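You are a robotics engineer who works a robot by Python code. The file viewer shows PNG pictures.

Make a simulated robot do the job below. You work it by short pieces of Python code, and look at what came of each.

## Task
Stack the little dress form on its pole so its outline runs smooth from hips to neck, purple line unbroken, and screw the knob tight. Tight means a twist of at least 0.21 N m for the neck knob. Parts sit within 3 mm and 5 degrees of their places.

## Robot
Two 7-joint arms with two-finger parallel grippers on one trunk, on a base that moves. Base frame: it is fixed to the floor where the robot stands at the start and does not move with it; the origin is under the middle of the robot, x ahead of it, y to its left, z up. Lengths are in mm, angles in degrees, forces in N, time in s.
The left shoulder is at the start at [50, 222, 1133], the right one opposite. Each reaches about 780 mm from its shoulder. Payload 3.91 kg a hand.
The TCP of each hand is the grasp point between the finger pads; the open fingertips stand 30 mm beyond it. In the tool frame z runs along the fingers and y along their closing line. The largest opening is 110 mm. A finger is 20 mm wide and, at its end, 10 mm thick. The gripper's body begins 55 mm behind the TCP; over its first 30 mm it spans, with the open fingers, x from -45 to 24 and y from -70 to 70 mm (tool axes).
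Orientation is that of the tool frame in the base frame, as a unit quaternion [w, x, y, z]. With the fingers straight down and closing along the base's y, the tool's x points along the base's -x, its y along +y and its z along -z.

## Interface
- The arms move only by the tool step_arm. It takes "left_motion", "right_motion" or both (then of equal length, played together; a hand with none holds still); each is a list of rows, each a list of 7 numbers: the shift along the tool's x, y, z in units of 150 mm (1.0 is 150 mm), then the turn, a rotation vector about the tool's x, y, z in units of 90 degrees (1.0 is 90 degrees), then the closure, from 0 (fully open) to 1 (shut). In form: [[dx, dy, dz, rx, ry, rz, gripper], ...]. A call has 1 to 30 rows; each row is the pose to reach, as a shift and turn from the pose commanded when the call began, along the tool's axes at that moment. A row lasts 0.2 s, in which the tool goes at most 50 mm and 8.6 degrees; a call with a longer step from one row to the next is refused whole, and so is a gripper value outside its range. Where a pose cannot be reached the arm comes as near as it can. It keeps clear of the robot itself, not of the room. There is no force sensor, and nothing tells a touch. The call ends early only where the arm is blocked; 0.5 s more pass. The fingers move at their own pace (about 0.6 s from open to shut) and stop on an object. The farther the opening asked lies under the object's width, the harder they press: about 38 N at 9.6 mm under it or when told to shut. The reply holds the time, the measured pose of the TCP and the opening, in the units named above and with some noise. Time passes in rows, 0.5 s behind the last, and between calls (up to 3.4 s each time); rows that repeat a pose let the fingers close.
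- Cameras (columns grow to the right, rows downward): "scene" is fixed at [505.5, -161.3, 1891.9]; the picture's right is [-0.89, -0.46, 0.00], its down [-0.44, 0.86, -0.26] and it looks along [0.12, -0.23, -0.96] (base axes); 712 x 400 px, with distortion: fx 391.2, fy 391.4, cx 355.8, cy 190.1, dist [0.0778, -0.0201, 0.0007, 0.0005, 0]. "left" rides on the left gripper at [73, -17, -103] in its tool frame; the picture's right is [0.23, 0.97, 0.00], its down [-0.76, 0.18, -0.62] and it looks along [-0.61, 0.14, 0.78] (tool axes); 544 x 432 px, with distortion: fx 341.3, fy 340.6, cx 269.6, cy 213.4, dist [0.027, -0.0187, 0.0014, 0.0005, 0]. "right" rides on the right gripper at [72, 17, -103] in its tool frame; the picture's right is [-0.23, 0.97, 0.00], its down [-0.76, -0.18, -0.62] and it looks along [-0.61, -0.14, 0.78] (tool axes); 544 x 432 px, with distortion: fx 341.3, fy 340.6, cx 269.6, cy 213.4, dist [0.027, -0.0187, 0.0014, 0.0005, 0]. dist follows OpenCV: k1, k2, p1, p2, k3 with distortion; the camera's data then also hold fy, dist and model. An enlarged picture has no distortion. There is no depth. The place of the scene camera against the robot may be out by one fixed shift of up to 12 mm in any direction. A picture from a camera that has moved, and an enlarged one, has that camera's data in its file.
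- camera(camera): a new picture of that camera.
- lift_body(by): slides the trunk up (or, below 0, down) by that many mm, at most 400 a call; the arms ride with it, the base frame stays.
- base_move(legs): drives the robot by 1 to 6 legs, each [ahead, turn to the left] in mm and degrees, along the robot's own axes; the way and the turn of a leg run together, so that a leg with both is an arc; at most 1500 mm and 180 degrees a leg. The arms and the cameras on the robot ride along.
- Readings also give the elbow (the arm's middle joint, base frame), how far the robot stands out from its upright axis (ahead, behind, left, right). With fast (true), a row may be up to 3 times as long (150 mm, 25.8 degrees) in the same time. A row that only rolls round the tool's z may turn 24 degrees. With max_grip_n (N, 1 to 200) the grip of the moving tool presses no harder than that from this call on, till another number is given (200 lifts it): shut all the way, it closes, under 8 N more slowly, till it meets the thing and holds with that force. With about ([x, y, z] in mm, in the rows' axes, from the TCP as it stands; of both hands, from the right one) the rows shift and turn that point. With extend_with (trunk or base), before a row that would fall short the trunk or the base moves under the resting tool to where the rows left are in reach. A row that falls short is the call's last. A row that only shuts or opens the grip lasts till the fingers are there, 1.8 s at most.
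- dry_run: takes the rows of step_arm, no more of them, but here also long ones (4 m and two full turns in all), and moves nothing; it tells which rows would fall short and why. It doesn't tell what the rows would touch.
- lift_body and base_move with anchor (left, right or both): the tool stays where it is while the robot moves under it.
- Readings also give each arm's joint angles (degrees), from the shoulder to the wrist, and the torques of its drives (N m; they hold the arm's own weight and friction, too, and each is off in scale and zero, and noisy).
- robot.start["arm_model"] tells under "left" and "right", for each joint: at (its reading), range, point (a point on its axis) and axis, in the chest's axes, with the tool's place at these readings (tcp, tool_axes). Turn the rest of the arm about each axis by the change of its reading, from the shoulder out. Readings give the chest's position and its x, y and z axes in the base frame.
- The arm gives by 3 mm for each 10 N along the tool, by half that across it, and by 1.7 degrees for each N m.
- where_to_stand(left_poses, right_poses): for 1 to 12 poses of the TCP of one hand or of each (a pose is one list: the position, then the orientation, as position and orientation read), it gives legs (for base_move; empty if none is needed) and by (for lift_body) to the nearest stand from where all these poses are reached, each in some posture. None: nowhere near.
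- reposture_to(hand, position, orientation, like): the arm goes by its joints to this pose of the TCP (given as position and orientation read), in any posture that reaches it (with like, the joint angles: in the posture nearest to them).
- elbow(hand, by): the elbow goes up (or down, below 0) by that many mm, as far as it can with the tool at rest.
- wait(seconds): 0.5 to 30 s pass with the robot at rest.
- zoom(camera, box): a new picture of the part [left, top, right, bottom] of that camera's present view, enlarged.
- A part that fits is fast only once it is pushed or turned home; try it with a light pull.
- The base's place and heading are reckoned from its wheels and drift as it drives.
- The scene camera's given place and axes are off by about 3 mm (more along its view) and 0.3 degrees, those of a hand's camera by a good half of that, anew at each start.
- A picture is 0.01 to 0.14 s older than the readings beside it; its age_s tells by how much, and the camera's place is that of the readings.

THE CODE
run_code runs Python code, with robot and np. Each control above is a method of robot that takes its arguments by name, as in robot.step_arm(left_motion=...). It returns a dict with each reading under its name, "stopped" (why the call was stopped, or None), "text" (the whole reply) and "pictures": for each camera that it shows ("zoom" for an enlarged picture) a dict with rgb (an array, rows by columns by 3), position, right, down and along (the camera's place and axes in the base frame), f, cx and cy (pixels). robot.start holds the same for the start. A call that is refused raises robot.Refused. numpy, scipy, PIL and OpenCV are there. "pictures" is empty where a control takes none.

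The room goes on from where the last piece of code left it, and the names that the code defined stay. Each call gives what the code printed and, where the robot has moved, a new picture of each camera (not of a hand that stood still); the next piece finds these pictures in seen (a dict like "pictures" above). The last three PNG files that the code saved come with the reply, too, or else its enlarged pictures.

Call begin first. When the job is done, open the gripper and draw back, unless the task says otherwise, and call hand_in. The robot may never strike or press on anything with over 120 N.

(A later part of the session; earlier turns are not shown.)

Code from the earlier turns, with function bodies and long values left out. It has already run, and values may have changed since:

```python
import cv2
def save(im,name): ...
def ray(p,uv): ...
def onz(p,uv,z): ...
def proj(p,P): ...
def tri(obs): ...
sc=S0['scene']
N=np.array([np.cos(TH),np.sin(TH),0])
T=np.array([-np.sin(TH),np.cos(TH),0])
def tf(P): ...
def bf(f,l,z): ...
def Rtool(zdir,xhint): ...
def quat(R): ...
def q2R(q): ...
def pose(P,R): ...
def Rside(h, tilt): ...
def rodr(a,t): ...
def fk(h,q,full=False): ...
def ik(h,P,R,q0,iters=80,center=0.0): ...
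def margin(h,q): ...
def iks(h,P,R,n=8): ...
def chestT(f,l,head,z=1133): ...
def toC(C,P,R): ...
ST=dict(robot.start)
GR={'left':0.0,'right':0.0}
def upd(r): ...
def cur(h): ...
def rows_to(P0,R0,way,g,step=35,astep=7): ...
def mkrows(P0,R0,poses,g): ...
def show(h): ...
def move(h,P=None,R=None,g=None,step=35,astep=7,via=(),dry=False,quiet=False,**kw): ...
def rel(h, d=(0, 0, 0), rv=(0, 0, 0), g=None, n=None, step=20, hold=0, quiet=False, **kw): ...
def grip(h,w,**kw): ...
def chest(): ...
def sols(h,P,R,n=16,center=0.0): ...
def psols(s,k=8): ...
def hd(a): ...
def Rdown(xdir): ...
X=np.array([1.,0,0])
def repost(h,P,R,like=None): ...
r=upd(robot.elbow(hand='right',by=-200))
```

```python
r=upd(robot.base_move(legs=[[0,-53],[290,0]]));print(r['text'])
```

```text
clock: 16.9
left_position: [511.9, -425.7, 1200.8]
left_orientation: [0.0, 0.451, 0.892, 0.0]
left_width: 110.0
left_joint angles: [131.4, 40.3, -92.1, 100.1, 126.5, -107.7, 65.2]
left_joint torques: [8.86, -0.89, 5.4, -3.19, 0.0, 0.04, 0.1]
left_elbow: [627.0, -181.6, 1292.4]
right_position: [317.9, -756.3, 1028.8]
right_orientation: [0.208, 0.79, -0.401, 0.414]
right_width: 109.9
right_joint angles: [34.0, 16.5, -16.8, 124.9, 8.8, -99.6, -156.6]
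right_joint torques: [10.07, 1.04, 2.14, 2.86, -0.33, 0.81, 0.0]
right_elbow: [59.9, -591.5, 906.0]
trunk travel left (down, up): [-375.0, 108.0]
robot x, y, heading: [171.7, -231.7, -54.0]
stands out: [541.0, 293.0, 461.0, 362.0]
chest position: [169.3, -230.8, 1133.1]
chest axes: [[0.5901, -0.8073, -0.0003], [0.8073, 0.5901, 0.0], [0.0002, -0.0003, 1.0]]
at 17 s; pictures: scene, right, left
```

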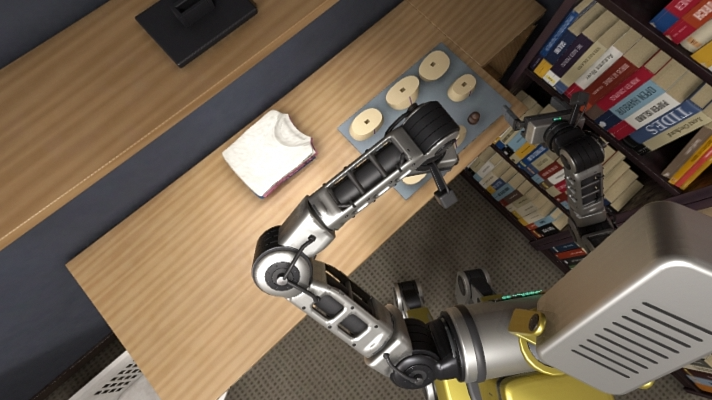

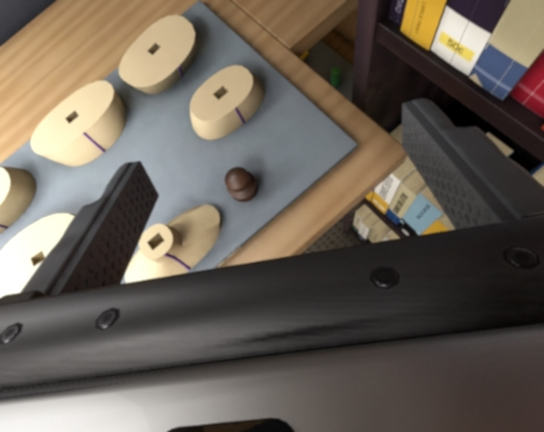

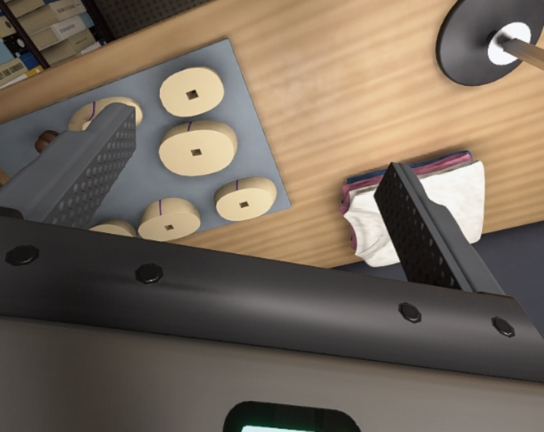

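```python
r=upd(robot.base_move(legs=[[90,0],[0,35]]));print(r['text']);print(tf(ST['chest position']))
```

```text
clock: 19.8
left_position: [613.9, -257.0, 1199.8]
left_orientation: [-0.001, 0.149, 0.989, -0.001]
left_width: 110.0
left_joint angles: [131.4, 40.3, -92.0, 100.2, 126.5, -107.7, 65.3]
left_joint torques: [8.16, -1.94, 5.49, -3.22, 0.0, -0.01, 0.12]
left_elbow: [562.0, 9.1, 1291.8]
right_position: [652.7, -636.6, 1029.9]
right_orientation: [0.069, 0.877, -0.134, 0.457]
right_width: 109.9
right_joint angles: [33.9, 16.6, -16.8, 125.0, 8.9, -99.6, -156.5]
right_joint torques: [10.18, 1.44, 2.3, 3.26, -0.24, 0.87, -0.01]
right_elbow: [347.0, -659.1, 908.8]
trunk travel left (down, up): [-375.0, 108.0]
robot x, y, heading: [224.3, -302.5, -17.4]
stands out: [540.0, 293.0, 461.0, 363.0]
chest position: [222.7, -303.7, 1132.7]
chest axes: [[0.9545, -0.2982, 0.0], [0.2982, 0.9545, 0.0002], [-0.0001, -0.0002, 1.0]]
[ 316.74 -203.72 1132.7 ]
at 20 s; pictures: scene, right, left
```

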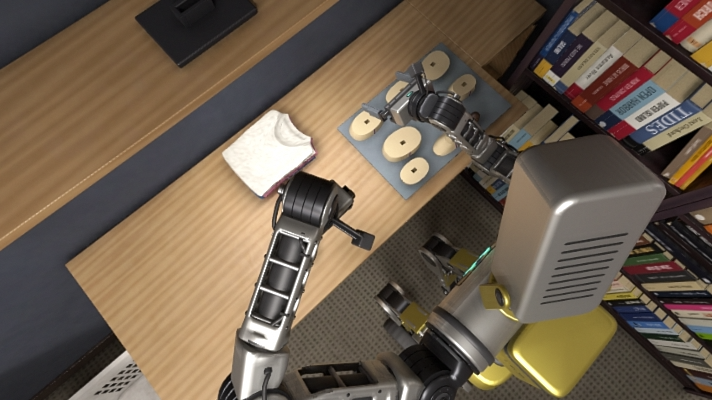

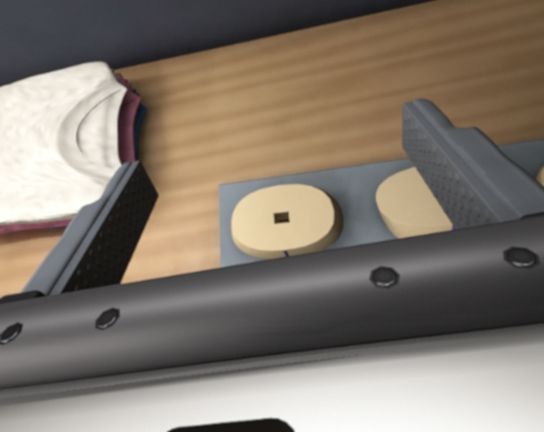

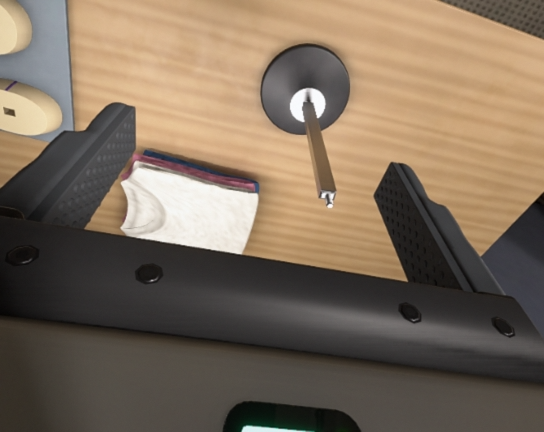

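```python
PIC={}
def cam(h,name=None):
    r=robot.camera(camera=h);upd(r);p=r['pictures'][h]
    if name:PIC[name]=p
    return p
def zoomat(h,P,half,name=None,p=None):
    if p is None:p=cam(h)
    u,v=proj(p,P)[0];H,W=p['rgb'].shape[:2]
    hx=half;hy=half*H/W
    u=np.clip(u,hx,W-hx);v=np.clip(v,hy,H-hy)
    r=robot.zoom(camera=h,box=[int(round(u-hx)),int(round(v-hy)),int(round(u+hx)),int(round(v+hy))]);z=r['pictures']['zoom']
    if name:PIC[name]=z
    return z
p=cam('left','L0')
z=robot.zoom(camera='left',box=[283,160,373,232]);PIC['L0tip']=z['pictures']['zoom']
z=robot.zoom(camera='left',box=[245,40,365,140]);PIC['L0base']=z['pictures']['zoom']
move('right',bf(700,-370,1010),Rside(N,62))
cam('right','R0');
```

```text
right tf [ 756.9 -365.5 1016.9] z_t [ 0.86  0.02 -0.52] y_t [ 0.03 -1.    0.  ] w 109.9 elbow [ 515. -537.  895.] q [24.3, 26.6, -23.0, 143.8, 5.2, -102.6, -143.9]
  OFF by 57.5 3.3
at 21 s; pictures: scene, right, 034_zoom.png, 035_zoom.png
```

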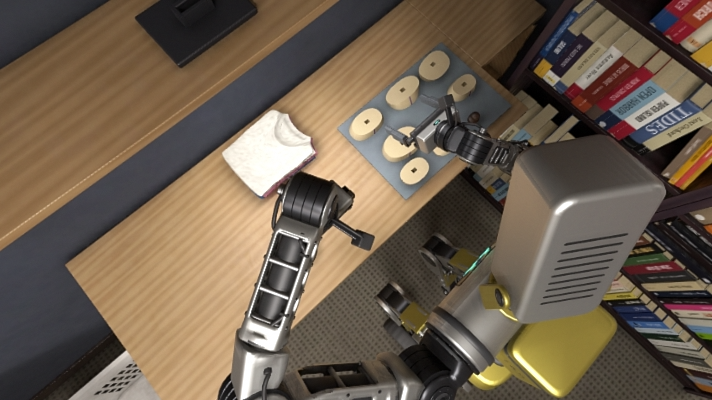

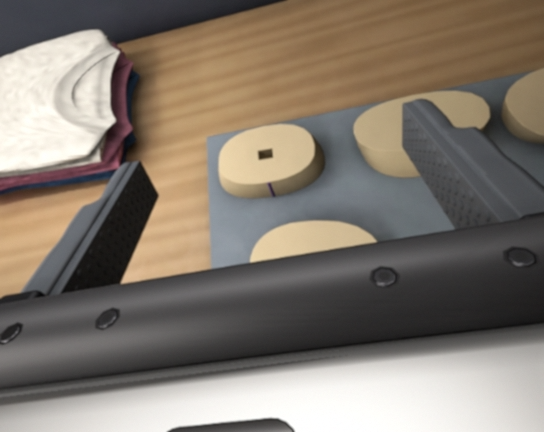

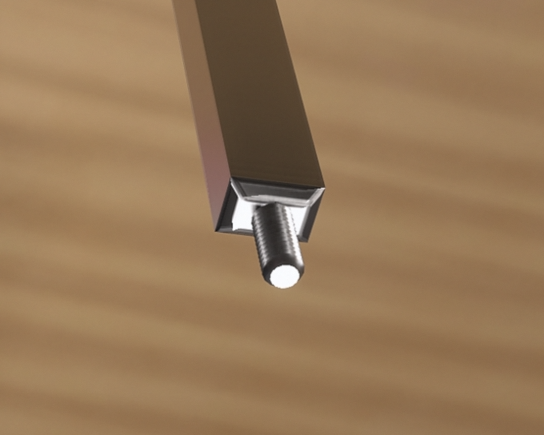

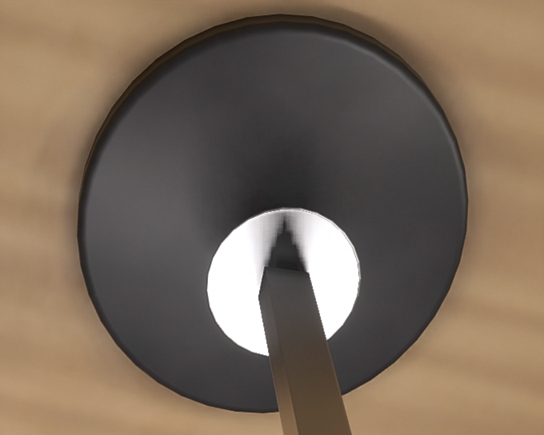

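```python
def dry(h,P,R=None,via=()):
    P0,R0=cur(h);R=R0 if R is None else R
    poses=rows_to(P0,R0,list(via)+[(np.array(P,float),R)],0)
    if len(poses)>30: poses=[poses[int(i)] for i in np.linspace(0,len(poses)-1,30)]
    t=robot.dry_run(**{h+'_motion':mkrows(P0,R0,poses,GR[h])})['text']
    ok='every row is in reach' in t
    if not ok: print('DRY:',t)
    return ok
def go(h,P=None,R=None,via=(),**kw):
    if P is None:P=cur(h)[0]
    if not dry(h,P,R,via): raise RuntimeError('not reachable')
    return move(h,P,R,via=via,**kw)
go('right',bf(740,-330,960),Rdown(T),via=[(bf(760,-350,1000),Rside(N,20))])
cam('right','R1');
```

```text
DRY: right hand would fall short: row 17, 18, 19, 20 (row 17: joint 7 at its end (1 is at the shoulder); short by 4.0 mm and 8.0 degrees; another posture of the arm reaches the last pose; with extend_with the robot looks for a place from which the rows are in reach)
Traceback (most recent call last):
  File "code18", line 13, in <module>
    go('right',bf(740,-330,960),Rdown(T),via=[(bf(760,-350,1000),Rside(N,20))])
    ~~^^^^^^^^^^^^^^^^^^^^^^^^^^^^^^^^^^^^^^^^^^^^^^^^^^^^^^^^^^^^^^^^^^^^^^^^^
  File "code18", line 11, in go
    if not dry(h,P,R,via): raise RuntimeError('not reachable')
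                           ^^^^^^^^^^^^^^^^^^^^^^^^^^^^^^^^^^^
RuntimeError: not reachable
at 21 s; pictures: scene
```

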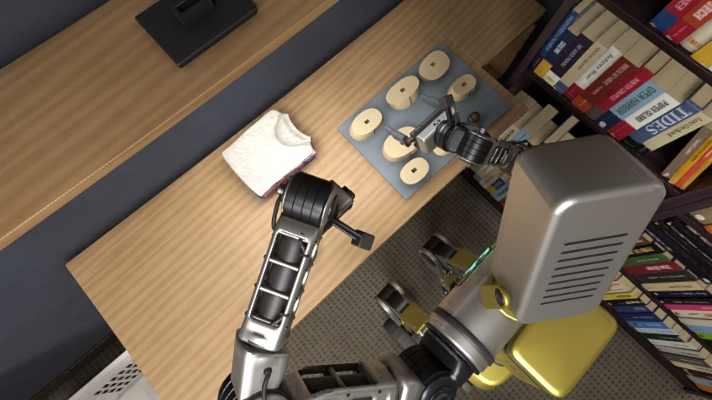

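```python
r=repost('right',bf(740,-350,1010),Rdown(T),[95,30,-102,95,-100,88,-25]);print(r['text'])
cam('right','R1');
```

```text
right tf [ 739.9 -350.4 1010.4] z_t [ 0. -0. -1.] y_t [ 1. -0.  0.] w 109.9 elbow [ 610. -607. 1170.] q [100.4, 46.0, -89.8, 109.1, -80.6, 95.0, -22.7]
clock: 26.2
left_position: [613.7, -255.8, 1201.3]
left_orientation: [-0.001, 0.149, 0.989, -0.001]
left_width: 110.0
left_joint angles: [131.6, 40.3, -92.2, 100.0, 126.7, -107.8, 65.2]
left_joint torques: [9.23, -1.81, 5.66, -3.28, 0.06, -0.03, 0.06]
left_elbow: [562.0, 9.1, 1291.8]
right_position: [565.2, -592.3, 1010.4]
right_orientation: [0.001, 0.825, 0.566, -0.001]
right_width: 109.9
right_joint angles: [100.4, 46.0, -89.8, 109.1, -80.6, 95.0, -22.7]
right_joint torques: [11.35, -0.9, 5.49, -1.33, 0.05, 0.09, 0.06]
right_elbow: [352.1, -785.4, 1169.9]
trunk travel left (down, up): [-375.0, 108.0]
robot x, y, heading: [224.3, -302.4, -17.3]
stands out: [483.0, 293.0, 461.0, 482.0]
chest position: [223.6, -300.6, 1131.6]
chest axes: [[0.9546, -0.2978, 0.0], [0.2978, 0.9546, 0.0], [0.0, 0.0, 1.0]]
at 26 s; pictures: scene, right
```

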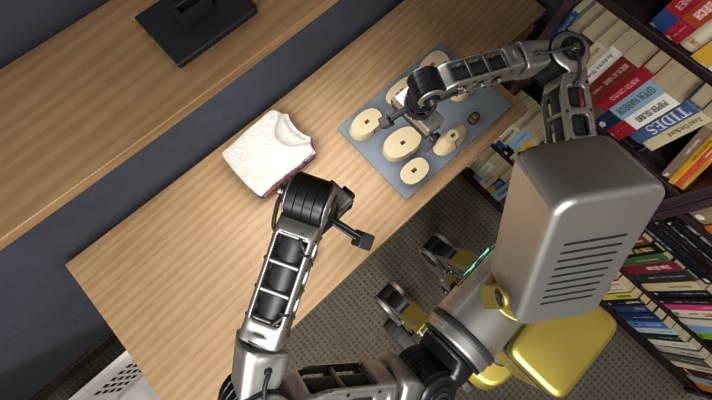

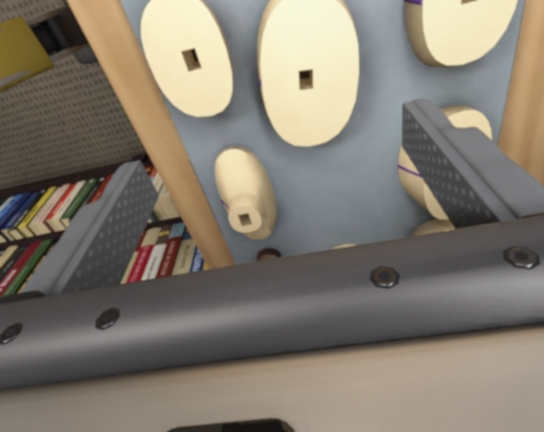

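```python
PP=dict(A=(882,-300),B=(880,-445),C=(878,-585),D=(770,-595),E=(765,-345),F=(680,-320),G=(675,-465),K=(680,-560))
def sheet(names,fn,cols=4,scale=1.0):
    ims=[PIC[n]['rgb'].copy() for n in names]
    H=max(i.shape[0] for i in ims);W=max(i.shape[1] for i in ims)
    rows=(len(ims)+cols-1)//cols;S=np.zeros((rows*H,cols*W,3),np.uint8)
    for k,(n,i) in enumerate(zip(names,ims)):
        i=np.ascontiguousarray(i);cv2.putText(i,n,(5,20),0,0.7,(255,0,0),2)
        S[k//cols*H:k//cols*H+i.shape[0],k%cols*W:k%cols*W+i.shape[1]]=i
    if scale!=1:S=cv2.resize(S,None,fx=scale,fy=scale,interpolation=cv2.INTER_AREA)
    save(S,fn)
for n in 'FEABCDKG':
    f,l=PP[n]
    go('right',bf(f,l+15,940),Rdown(T))
    p=cam('right',n+'1f');zoomat('right',bf(f,l,825),125,n+'1',p)
sheet([n+'1' for n in 'ABCD'],'s1.png',2);sheet([n+'1' for n in 'EFGK'],'s2.png',2)
```

```text
right tf [ 680.5 -305.   937.4] z_t [-0. -0. -1.] y_t [ 1. -0. -0.] w 109.9 elbow [ 629. -589. 1141.] q [92.9, 41.5, -93.9, 121.2, -89.1, 87.3, -6.6]
right tf [ 764.7 -329.   944.1] z_t [ 0.  0. -1.] y_t [1.   0.01 0.  ] w 109.9 elbow [ 632. -585. 1142.] q [91.7, 41.0, -93.3, 103.7, -89.2, 87.2, -24.1]
  OFF by 4.2 0.5
right tf [ 880.6 -284.5  938.4] z_t [-0.  0. -1.] y_t [ 1. -0. -0.] w 109.9 elbow [ 674. -485. 1140.] q [90.0, 19.7, -92.4, 63.7, -88.9, 87.9, -42.3]
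right tf [ 878.5 -430.7  939.8] z_t [ 0. -0. -1.] y_t [1. 0. 0.] w 109.9 elbow [ 631. -584. 1141.] q [90.0, 40.2, -91.8, 72.0, -89.4, 88.1, -54.7]
right tf [ 879.5 -569.7  940.7] z_t [ 0. -0. -1.] y_t [1. 0. 0.] w 109.9 elbow [ 597. -627. 1139.] q [89.4, 51.4, -90.7, 63.1, -89.7, 88.6, -74.7]
right tf [ 771.3 -578.6  940.2] z_t [ 0.01  0.   -1.  ] y_t [ 1.   -0.    0.01] w 109.9 elbow [ 504. -693. 1139.] q [88.7, 72.9, -91.0, 96.6, -90.8, 87.6, -62.6]
right tf [ 681.3 -545.1  940.5] z_t [-0.01 -0.01 -1.  ] y_t [ 1.   -0.01 -0.01] w 109.9 elbow [ 446. -712. 1141.] q [87.1, 84.8, -89.7, 120.5, -91.5, 88.3, -50.1]
right tf [ 673.2 -451.1  940.9] z_t [-0.  0. -1.] y_t [ 1. -0. -0.] w 109.9 elbow [ 511. -690. 1138.] q [85.6, 71.7, -89.2, 127.7, -93.0, 88.1, -30.3]
at 36 s; pictures: scene, right, s1.png, s2.png
```

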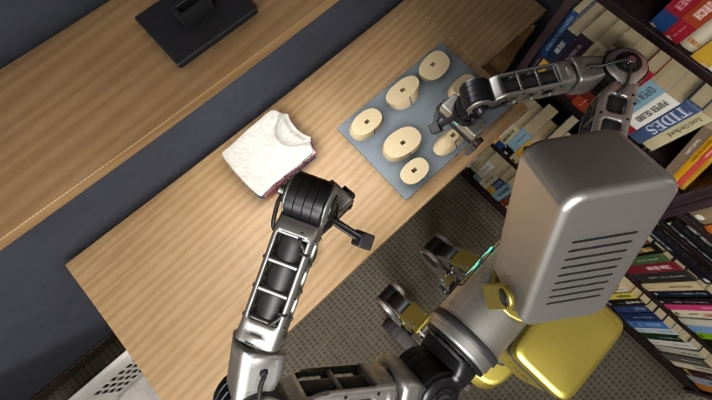

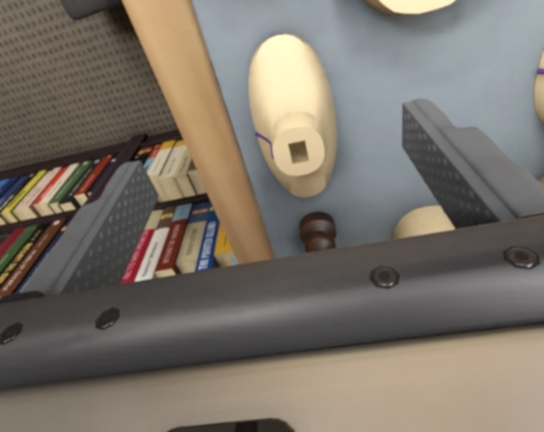

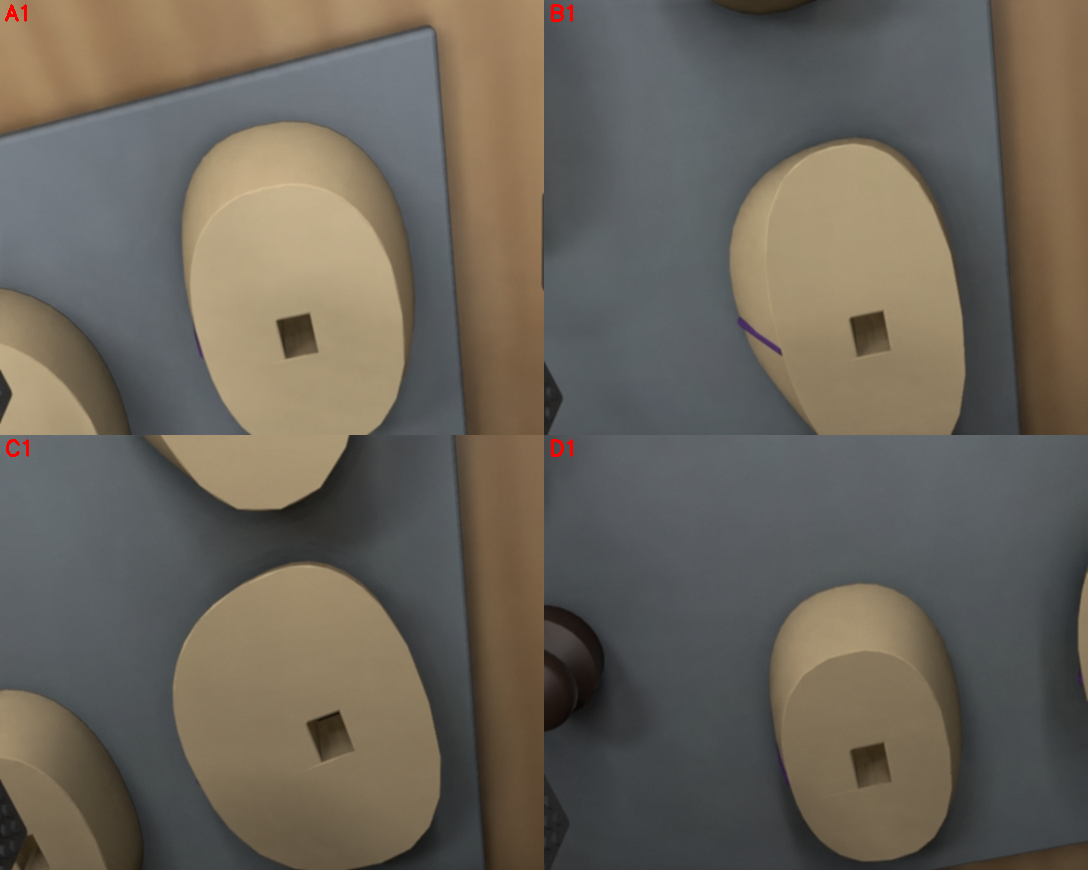

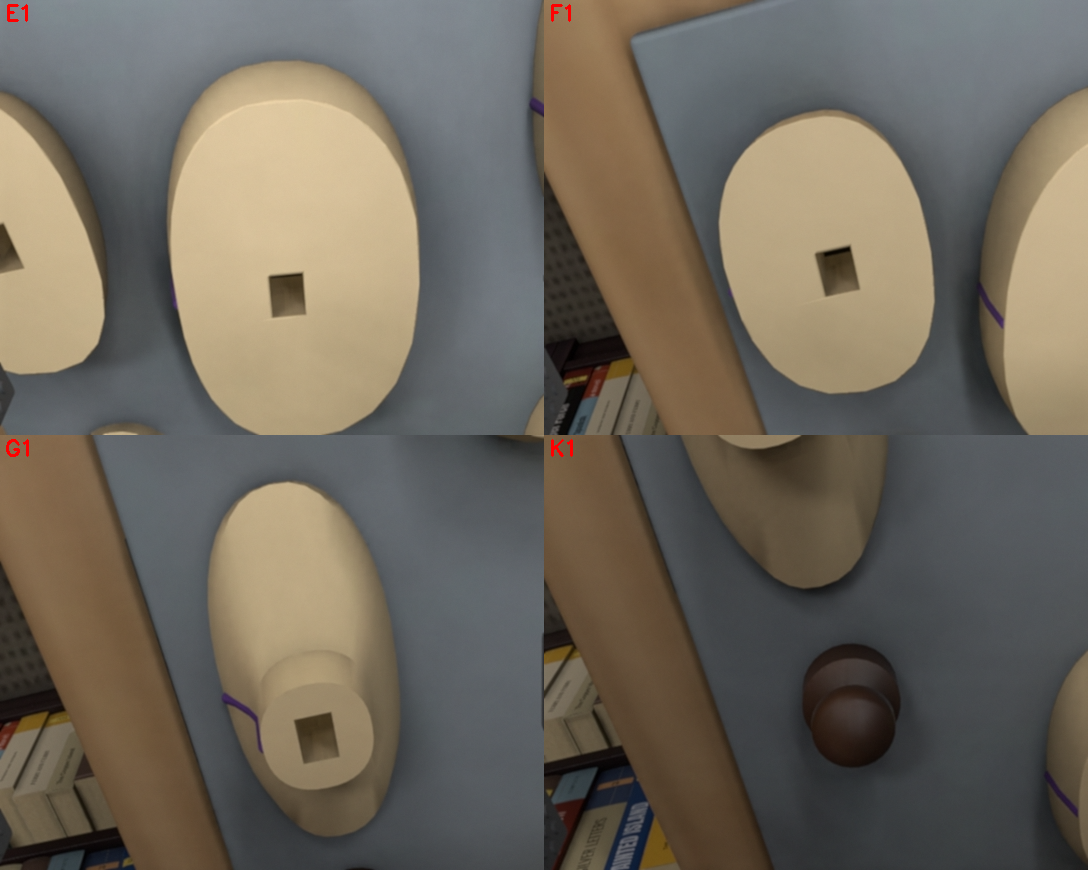

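```python
print(ST['stands out'],ST['robot x, y, heading'],tf(ST['chest position']))
print('pole base by left cam',tf(onz(PIC['L0base'],(273,214),808)), 'collar',tf(onz(PIC['L0base'],(284,282),858)))
print('tray corner FL', tf(onz(PIC['F1'],(633-544,37),804)), 'scene',tf(onz(sc,(406,199),804)))
print('tray corner BL', tf(onz(PIC['A1'],(434,27),804)), 'scene',tf(onz(sc,(338,128),804)))
z=robot.zoom(camera='scene',box=[540,0,712,130]);PIC['elb']=z['pictures']['zoom']
print(proj(PIC['elb'],ST['right_elbow']))
import os;print(os.listdir('.'))
```

```text
[410.0, 293.0, 465.0, 560.0] [224.3, -302.4, -17.3] [ 317.99 -202.49 1149.1 ]
pole base by left cam [739.51  54.97 808.  ] collar [743.2   55.66 858.  ]
tray corner FL [ 638.77 -263.95  804.  ] scene [ 635.77 -256.78  804.  ]
tray corner BL [ 937.41 -264.2   804.  ] scene [ 931.08 -256.2   804.  ]
[[342.86 215.01]]
['now.json', '.link', '.new', '.mark', '.shown', 's2.png', 's1.png', 'printed.txt', 'pics']
at 36 s; pictures: 077_zoom.png
```

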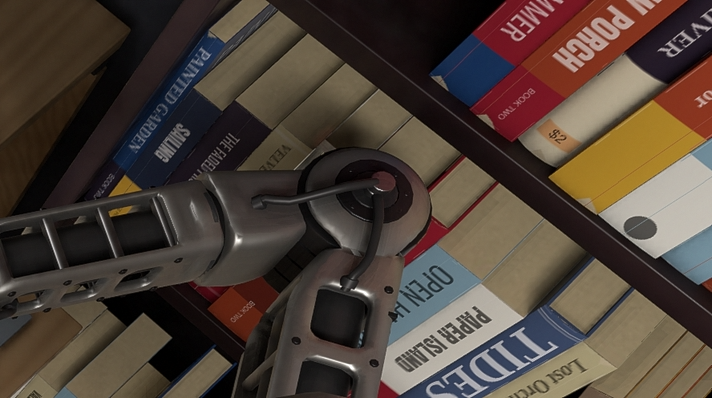

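```python
go('right',bf(700,-400,950))
r=upd(robot.lift_body(by=60,anchor='both'));print(r['text'])
r=upd(robot.elbow(hand='right',by=-110));show('right');print(ST['stands out'])
go('right',bf(660,-400,940),Rdown(-N));print(ST['stands out'])
```

```text
right tf [ 700.8 -399.4  950.6] z_t [-0.  0. -1.] y_t [ 1. -0. -0.] w 109.9 elbow [ 567. -654. 1139.] q [86.5, 59.2, -87.6, 121.7, -91.7, 90.4, -23.8]
clock: 38.6
left_position: [613.4, -256.2, 1200.8]
left_orientation: [-0.001, 0.149, 0.989, -0.001]
left_width: 110.0
left_joint angles: [125.0, 44.5, -95.6, 111.4, 120.3, -98.5, 68.1]
left_joint torques: [9.39, -0.99, 5.95, -2.95, 0.14, -0.03, 0.08]
left_elbow: [574.5, 26.1, 1337.8]
right_position: [510.6, -625.1, 949.0]
right_orientation: [-0.001, 0.825, 0.566, 0.001]
right_width: 109.9
right_joint angles: [80.2, 58.5, -92.9, 120.0, -100.0, 82.8, -24.1]
right_joint torques: [10.48, 0.85, 5.26, 0.93, 0.11, 0.06, 0.02]
right_elbow: [296.3, -811.1, 1178.1]
trunk travel left (down, up): [-450.0, 32.0]
robot x, y, heading: [224.3, -302.4, -17.3]
stands out: [440.0, 293.0, 478.0, 526.0]
chest position: [223.0, -301.3, 1209.0]
chest axes: [[0.9546, -0.2978, 0.0], [0.2978, 0.9546, 0.0], [0.0, 0.0, 1.0]]
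right tf [ 700.5 -399.4  950.9] z_t [-0.  0. -1.] y_t [ 1.    0.01 -0.  ] w 109.9 elbow [ 541. -630. 1070.] q [42.3, 50.1, -46.8, 120.1, -113.6, 106.0, -31.5]
[441.0, 293.0, 477.0, 513.0]
right tf [ 660.3 -398.3  939.3] z_t [ 0.  0. -1.] y_t [-0.  1.  0.] w 109.9 elbow [ 532. -656. 1102.] q [47.9, 58.3, -60.1, 128.5, -110.9, 96.8, -113.1]
[404.0, 293.0, 477.0, 533.0]
at 43 s; pictures: scene, right
```

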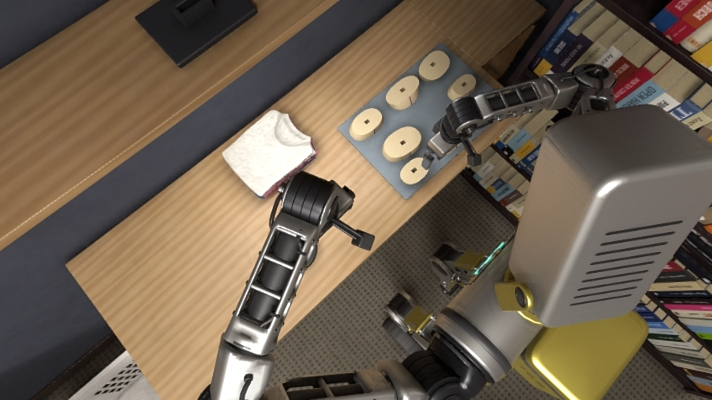

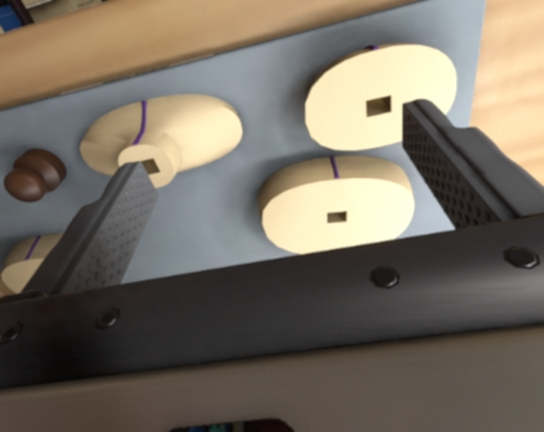

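```python
def elbow_worst(P,R):
    C=chest();S=C[0]+C[1]@np.array([50,-222.2,0]);W=P-R[:,2]*190
    d=np.linalg.norm(W-S);u=(W-S)/d;a=(298**2-288**2+d*d)/(2*d);r=np.sqrt(max(0,298**2-a*a))
    return (S+u*a)@T-r*np.sqrt(1-(u@T)**2)
def snap(n,tag,h='right',half=125,z=822):
    f,l=PP[n];p=cam(h,n+tag+'f');zoomat(h,bf(f,l,z),half,n+tag,p)
snap('G','2');snap('K','2',half=70)
for n,(f,l),xd in [('F',(650,-320),-N),('E',(705,-345),-N),('A',(810,-300),-N),('B',(810,-445),-N),('C',(820,-560),hd(170)),('D',(750,-520),hd(135))]:
    P=bf(f,l,935);R=Rdown(xd);print(n,'worst',elbow_worst(P,R))
    go('right',P,R);snap(n,'2',half=140)
sheet([n+'2' for n in 'ABCD'],'s1.png',2);sheet([n+'2' for n in 'EFGK'],'s2.png',2)
```

```text
F worst -603.9804109984944
right tf [ 649.8 -321.6  934.4] z_t [ 0.  0. -1.] y_t [0.01 1.   0.  ] w 109.9 elbow [ 579. -595. 1075.] q [52.6, 42.9, -67.7, 126.8, -114.5, 101.7, -100.0]
E worst -612.7969820826644
right tf [ 705.4 -344.8  934.4] z_t [-0.01 -0.   -1.  ] y_t [-0.01  1.   -0.  ] w 109.9 elbow [ 585. -602. 1089.] q [55.4, 44.3, -66.0, 115.8, -112.0, 99.0, -111.9]
A worst -537.912093247538
right tf [ 812.  -300.   935.8] z_t [ 0. -0. -1.] y_t [-0.  1. -0.] w 109.9 elbow [ 635. -528. 1096.] q [64.3, 27.9, -67.9, 86.5, -113.4, 97.5, -123.7]
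B worst -628.0884594672498
right tf [ 807.5 -445.4  935.7] z_t [ 0.01 -0.   -1.  ] y_t [-0.  1. -0.] w 109.9 elbow [ 581. -625. 1116.] q [61.1, 49.4, -64.7, 92.1, -108.4, 93.0, -138.3]
C worst -660.9414776154753
right tf [ 820.1 -559.   933.6] z_t [-0.    0.01 -1.  ] y_t [0.17 0.98 0.01] w 109.9 elbow [ 548. -656. 1133.] q [59.7, 58.8, -61.9, 81.8, -104.7, 89.4, -147.0]
D worst -683.5451597302299
right tf [ 749.5 -520.5  934.6] z_t [ 0.   -0.01 -1.  ] y_t [ 0.71  0.7  -0.  ] w 109.9 elbow [ 513. -680. 1136.] q [52.6, 66.9, -60.1, 104.5, -105.0, 88.6, -96.9]
at 51 s; pictures: scene, right, s1.png, s2.png
```

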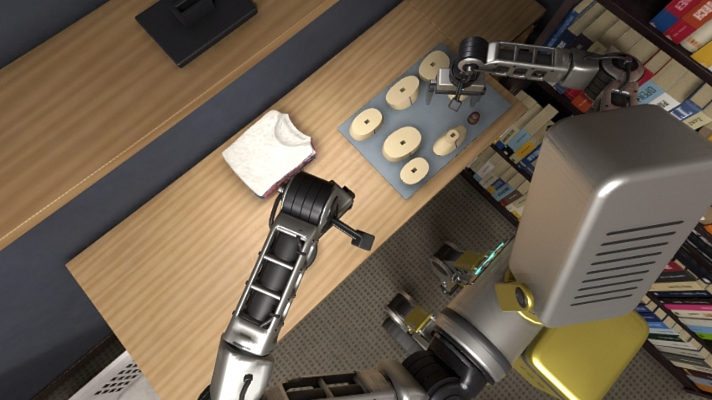

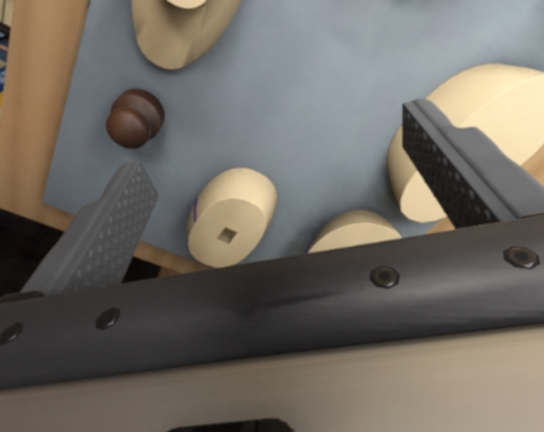

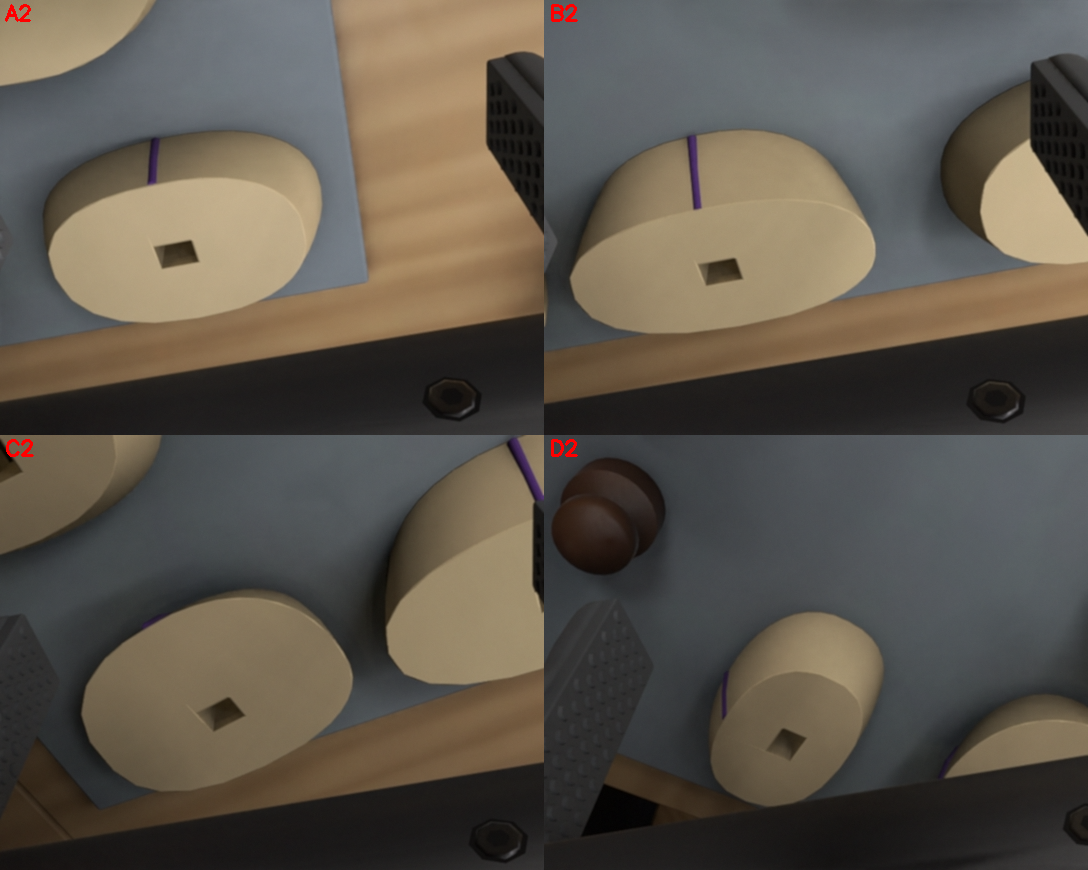

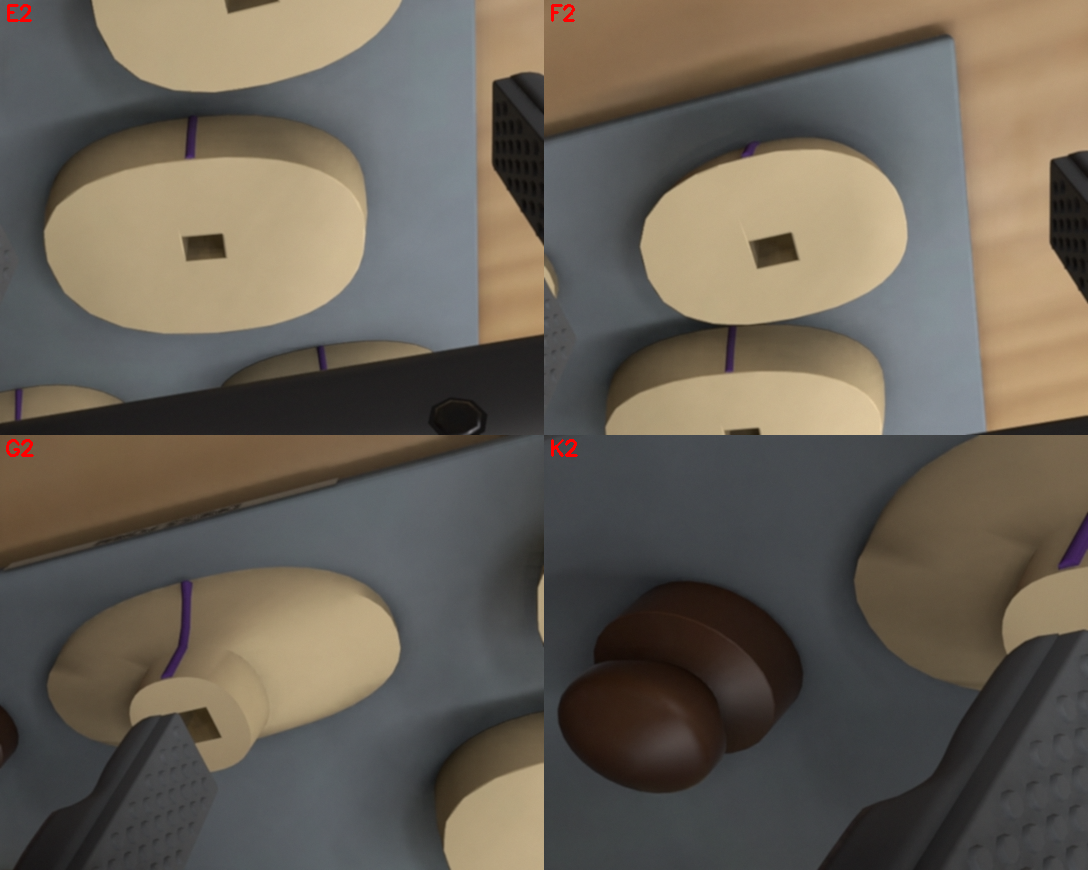

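```python
OFF=dict(A=(0,0),B=(544,0),C=(0,435),D=(544,435),E=(0,0),F=(544,0),G=(0,435),K=(544,435))
H1=dict(A=[(276,319),(310,313),(318,352),(285,358)],B=[(850,317),(884,311),(890,350),(856,356)],C=[(306,723),(339,710),(354,751),(321,763)],D=[(850,748),(884,742),(890,783),(856,788)],E=[(268,275),(303,272),(306,315),(272,318)],F=[(815,252),(851,245),(860,289),(826,297)],G=[(294,717),(331,712),(340,757),(302,763)])
H2=dict(A=[(153,246),(192,239),(199,262),(162,268)],B=[(697,263),(737,258),(743,279),(705,285)],C=[(197,709),(229,697),(245,715),(214,729)],D=[(785,728),(806,741),(789,761),(767,748)],E=[(182,236),(224,233),(227,258),(186,261)],F=[(749,239),(793,232),(799,260),(758,268)],G=[(172,715),(207,708),(220,737),(186,745)])
def sqyaw(Q):
    Q=tf(Q)[:,:2];e=np.roll(Q,-1,0)-Q;L=np.linalg.norm(e,axis=1);a=np.arctan2(e[:,1],e[:,0])
    return np.degrees(np.angle(np.sum(np.exp(4j*a)))/4),L
PC={}
for n in 'ABCDEFG':
    a=np.array(H1[n])-OFF[n];b=np.array(H2[n])-OFF[n]
    Xc,res=tri([(PIC[n+'1'],a.mean(0)),(PIC[n+'2'],b.mean(0))])
    y1,L1=sqyaw(onz(PIC[n+'1'],a,Xc[2]));y2,L2=sqyaw(onz(PIC[n+'2'],b,Xc[2]))
    PC[n]=dict(P=Xc,yaw=(y1+y2)/2)
    print(n,tf(Xc),res,round(y1,1),round(y2,1),L1,L2)
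print('tray FL',tri([(PIC['F1'],(633-544,37)),(PIC['F2'],(950-544,36))]))
print('tray BL',tri([(PIC['A1'],(434,27)),(PIC['A2'],(367,281))]))
for n,u1,u2 in [('A',(196,335),(155,139)),('B',(739,320),(692,136)),('E',(172,285),(193,117)),('G',(224,698),(186,582))]:
    print(n,'line bottom',tri([(PIC[n+'1'],np.array(u1)-OFF[n]),(PIC[n+'2'],np.array(u2)-OFF[n])]))
# orthophotos at top plane and tray plane
def ortho(p,c,z,yaw=0,half=70,s=3):
    g=np.arange(-half*s,half*s)/s
    U,V=np.meshgrid(g,g)   # right = -T, up = +N
    n_=hd(yaw);t_=hd(yaw+90)
    P=np.array([c[0],c[1],z])+(-U.reshape(-1,1))*t_+(-V.reshape(-1,1))*n_
    uv=proj(p,P).reshape(len(g),len(g),2).astype(np.float32)
    im=cv2.remap(p['rgb'],uv[...,0],uv[...,1],cv2.INTER_LINEAR)
    return im
def grid(im,half=70,s=3,st=10):
    im=im.copy();o=im.copy()
    for k in range(-half,half+1,st):
        c=(255,0,0) if k==0 else (0,0,255) if k%50==0 else (0,90,0)
        x=int((k+half)*s);cv2.line(o,(x,0),(x,im.shape[0]),c,1);cv2.line(o,(0,x),(im.shape[1],x),c,1)
    return cv2.addWeighted(im,0.65,o,0.35,0)
ims=[grid(ortho(PIC[n+'2'],PC[n]['P'],PC[n]['P'][2],PC[n]['yaw'])) for n in 'ABCDEF']
save(np.vstack([np.hstack(ims[:3]),np.hstack(ims[3:])]),'top.png')
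```

```text
A [ 882.39 -337.88  833.51] [0.4, 0.4] -0.8 -0.4 [10.94 14.89 11.03 15.04] [15.45 11.26 14.97 11.05]
B [ 889.64 -485.4   831.9 ] [0.7, 0.7] -1.9 -2.3 [10.98 14.83 11.4  14.92] [16.06 10.78 15.79 11.49]
C [ 890.12 -612.82  831.75] [0.96, 0.96] 9.1 6.5 [11.06 15.51 11.37 15.37] [13.87 10.53 14.31 11.68]
D [ 778.66 -633.14  834.52] [0.56, 0.56] -2.8 -7.0 [10.92 15.59 11.31 15.29] [10.73 13.82 11.34 13.8 ]
E [ 765.45 -370.29  831.64] [1.17, 1.17] -7.1 -7.9 [11.04 15.39 11.16 15.47] [15.51 11.19 15.57 11.26]
F [ 683.41 -335.46  832.64] [0.47, 0.47] -0.1 -1.6 [11.   14.99 10.92 15.57] [15.27 10.91 14.77 11.59]
G [ 683.91 -487.27  843.82] [0.76, 0.76] -2.2 -1.5 [10.91 15.44 11.72 15.77] [11.36 10.36 11.55 10.84]
tray FL (array([ 500.57, -476.12,  799.45]), [0.63, 0.63])
tray BL (array([ 780.55, -583.47,  803.46]), [0.71, 0.71])
A line bottom (array([ 667.37, -619.46,  812.73]), [2.35, 2.35])
B line bottom (array([ 613.4 , -755.39,  804.39]), [0.69, 0.69])
E line bottom (array([ 545.43, -601.88,  810.91]), [0.82, 0.82])
G line bottom (array([ 435.21, -690.01,  801.7 ]), [1.35, 1.35])
at 51 s; pictures: top.png
```

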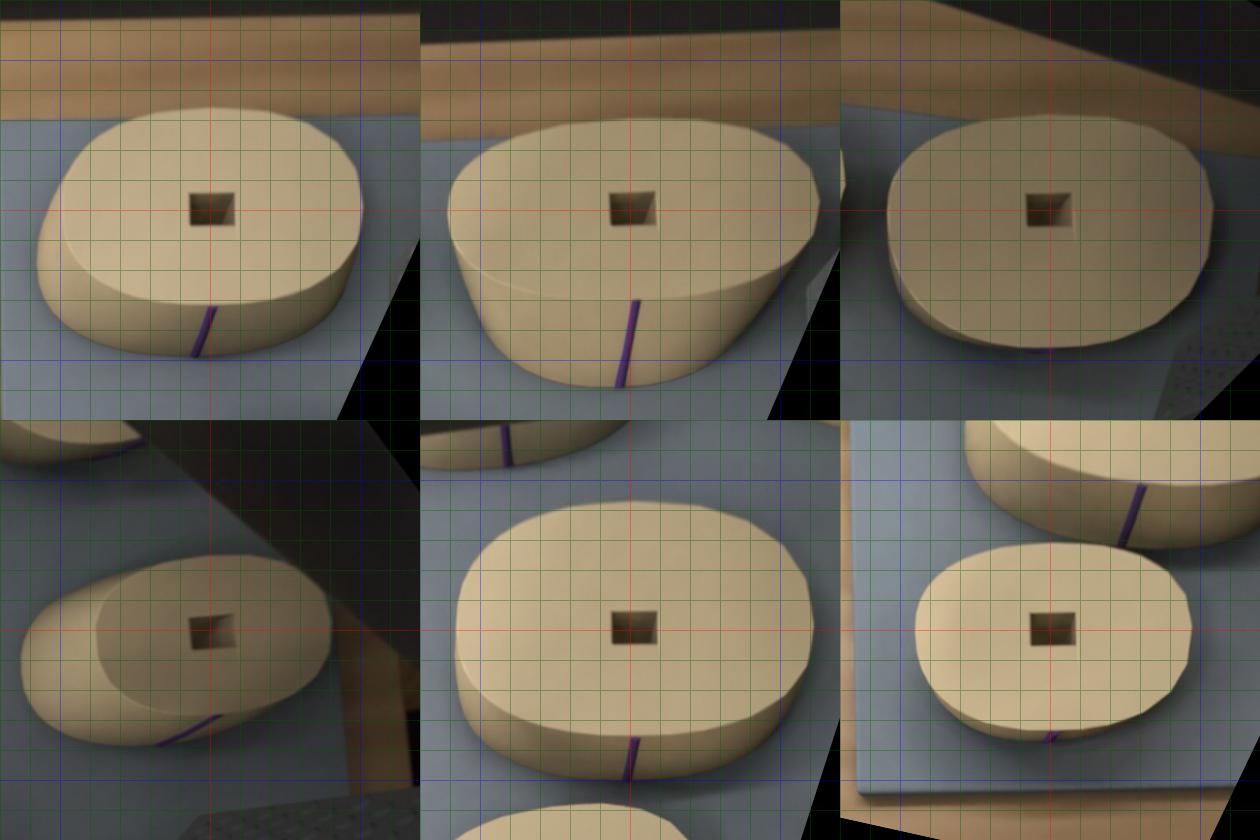

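```python
ims=[grid(ortho(PIC[n+'2'],PC[n]['P'],802.5,PC[n]['yaw'])) for n in 'ABCDEF']
save(np.vstack([np.hstack(ims[:3]),np.hstack(ims[3:])]),'bot2.png')
ims=[grid(ortho(PIC[n+'1'],PC[n]['P'],802.5,PC[n]['yaw'])) for n in 'ABGDEF']
save(np.vstack([np.hstack(ims[:3]),np.hstack(ims[3:])]),'bot1.png')
```

```text
at 51 s; pictures: bot2.png, bot1.png
```

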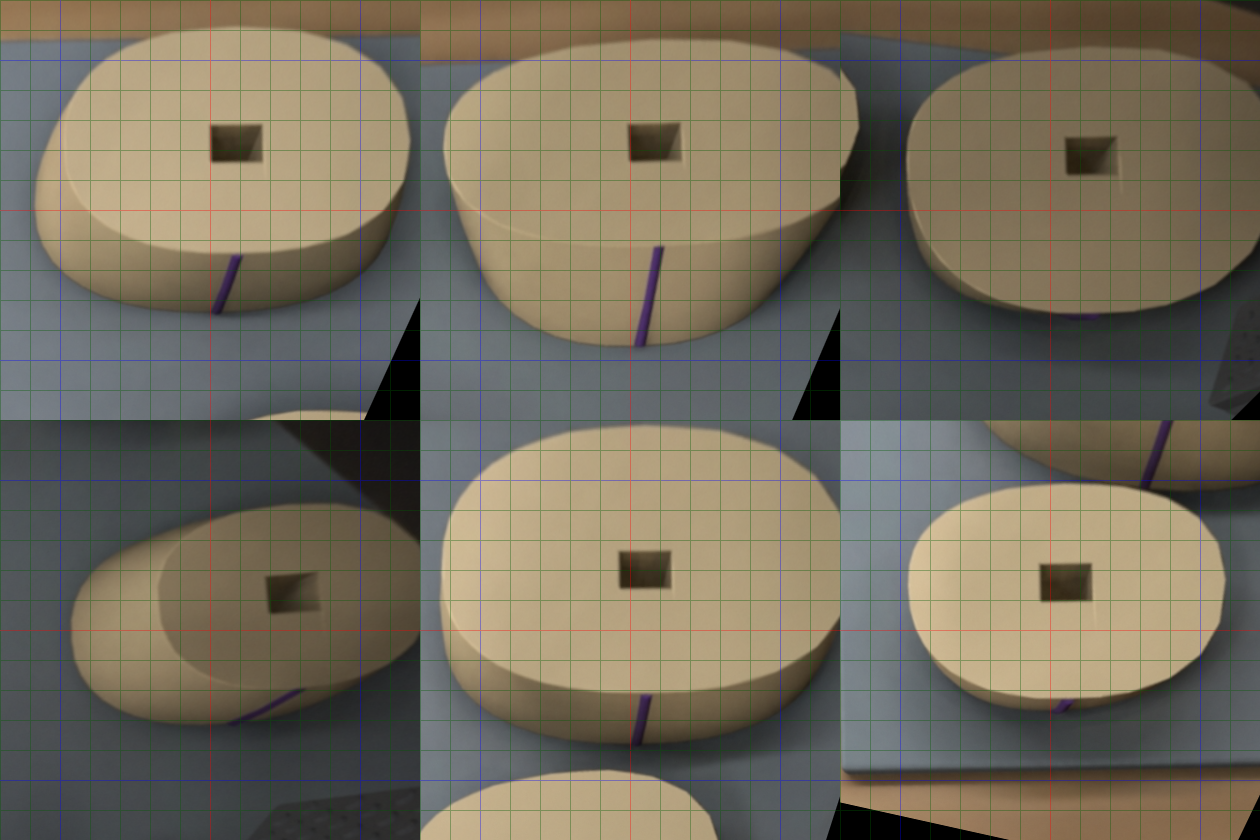

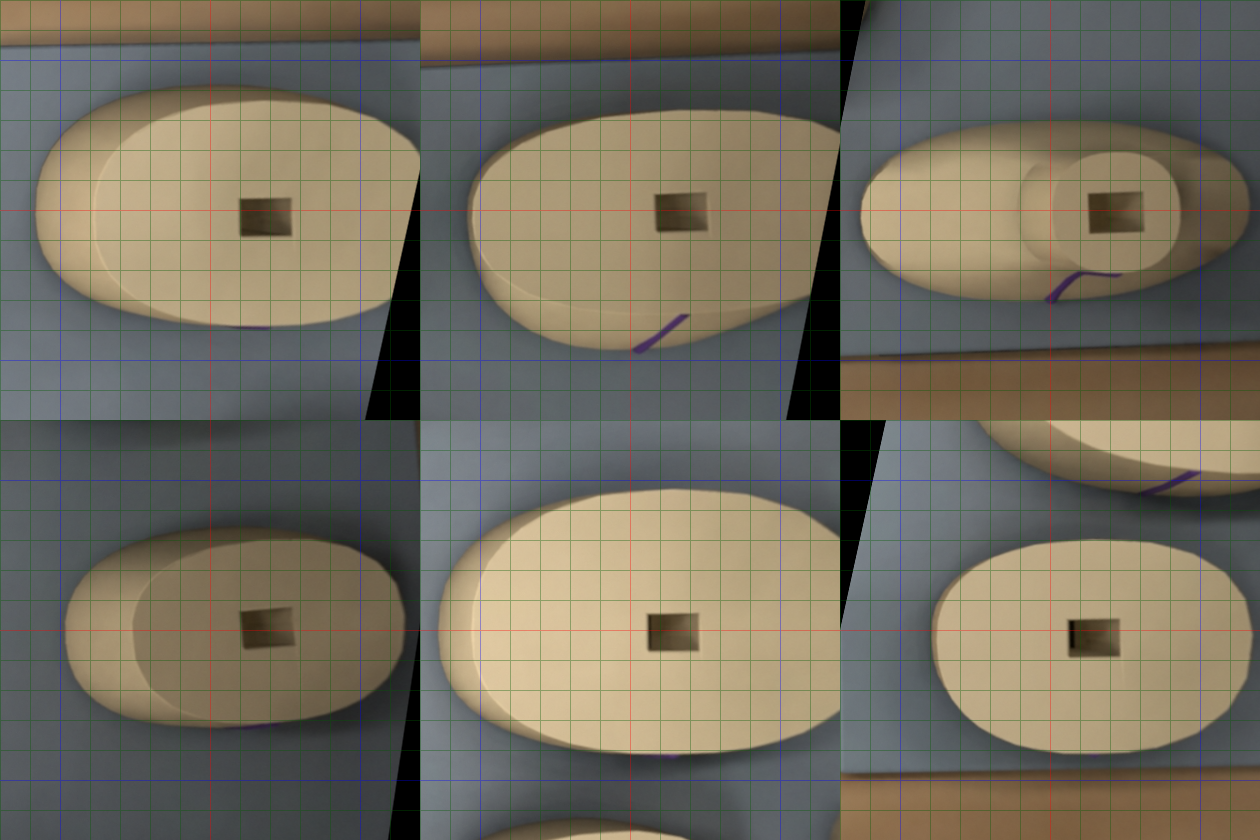

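```python
go('right',bf(740,-380,980),Rdown(T))
print(ST['chest position'])
for name,P,R in [('stage',bf(750,-160,827),Rside(hd(-45),60)),('stage hi',bf(720,-130,1130),Rside(hd(-45),60)),('pole hi',bf(740,70,1130),Rside(-T,60)),('pole lo',bf(740,70,885),Rside(-T,60)),('park',bf(640,220,1230),Rside(-T,60))]:
    print(name);psols(sols('left',P,R,10,0.3),4)
```

```text
right tf [ 738.5 -379.7  980.7] z_t [ 0.  0. -1.] y_t [1.   0.01 0.  ] w 109.9 elbow [ 584. -619. 1112.] q [60.5, 47.8, -60.8, 111.8, -105.9, 102.8, -29.6]
[223.9, -302.6, 1207.8]
stage
  m 44 [  48.   37.  -95.  100.  -14.  -23. -106.] elbow tf [ 526.  197. 1039.]
  m 44 [  49.   37.  -96.  100.  -15.  -24. -104.] elbow tf [ 529.  197. 1042.]
  m 44 [  50.   37.  -97.  100.  -16.  -24. -102.] elbow tf [ 531.  197. 1044.]
  m 44 [  50.   37.  -98.  100.  -17.  -24. -102.] elbow tf [ 532.  197. 1045.]
stage hi
  m 7 [  70.   51.  -65.  137. -127.   56.   40.] elbow tf [ 531.  255. 1148.]
  m 7 [ -55.  132.   56.  137. -142.   29.   78.] elbow tf [ 517.  245. 1320.]
  m 4 [  27.   -8.   -9.  137.   31. -109.  168.] elbow tf [505. -14. 954.]
  m 4 [  27.   -8.   -9.  137.   31. -109.  168.] elbow tf [505. -14. 954.]
pole hi
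  m 37 [ 83.  69. -78.  90. -35.  78. -76.] elbow tf [ 460.  301. 1197.]
  m 36 [ 81.  69. -75.  90. -36.  79. -75.] elbow tf [ 461.  300. 1193.]
  m 33 [ 70.  67. -60.  90. -41.  82. -72.] elbow tf [ 463.  297. 1171.]
  m 33 [ 67.  66. -56.  90. -42.  82. -71.] elbow tf [ 464.  296. 1165.]
pole lo
  m 45 [  48.   56.  -70.   72.  -42.   70. -104.] elbow tf [ 476.  268. 1092.]
  m 42 [  41.   54.  -58.   72.  -49.   73. -101.] elbow tf [ 469.  263. 1074.]
  m 42 [  41.   54.  -57.   72.  -50.   73. -100.] elbow tf [ 468.  262. 1072.]
  m 32 [ 28.  46. -32.  72. 113. -83.  86.] elbow tf [ 455.  238. 1028.]
park
  m 13 [ -5. 110.   3.  79. -10. 102. -95.] elbow tf [ 364.  303. 1309.]
  m 6 [ 87.  84. -64.  79. -30. 109. -74.] elbow tf [ 381.  319. 1214.]
  m 5 [ 78.  84. -54.  79. -31. 110. -73.] elbow tf [ 384.  319. 1210.]
  m 4 [  70.   83.  -44.   79.  148. -111.  108.] elbow tf [ 386.  319. 1204.]
at 52 s; pictures: scene, right
```

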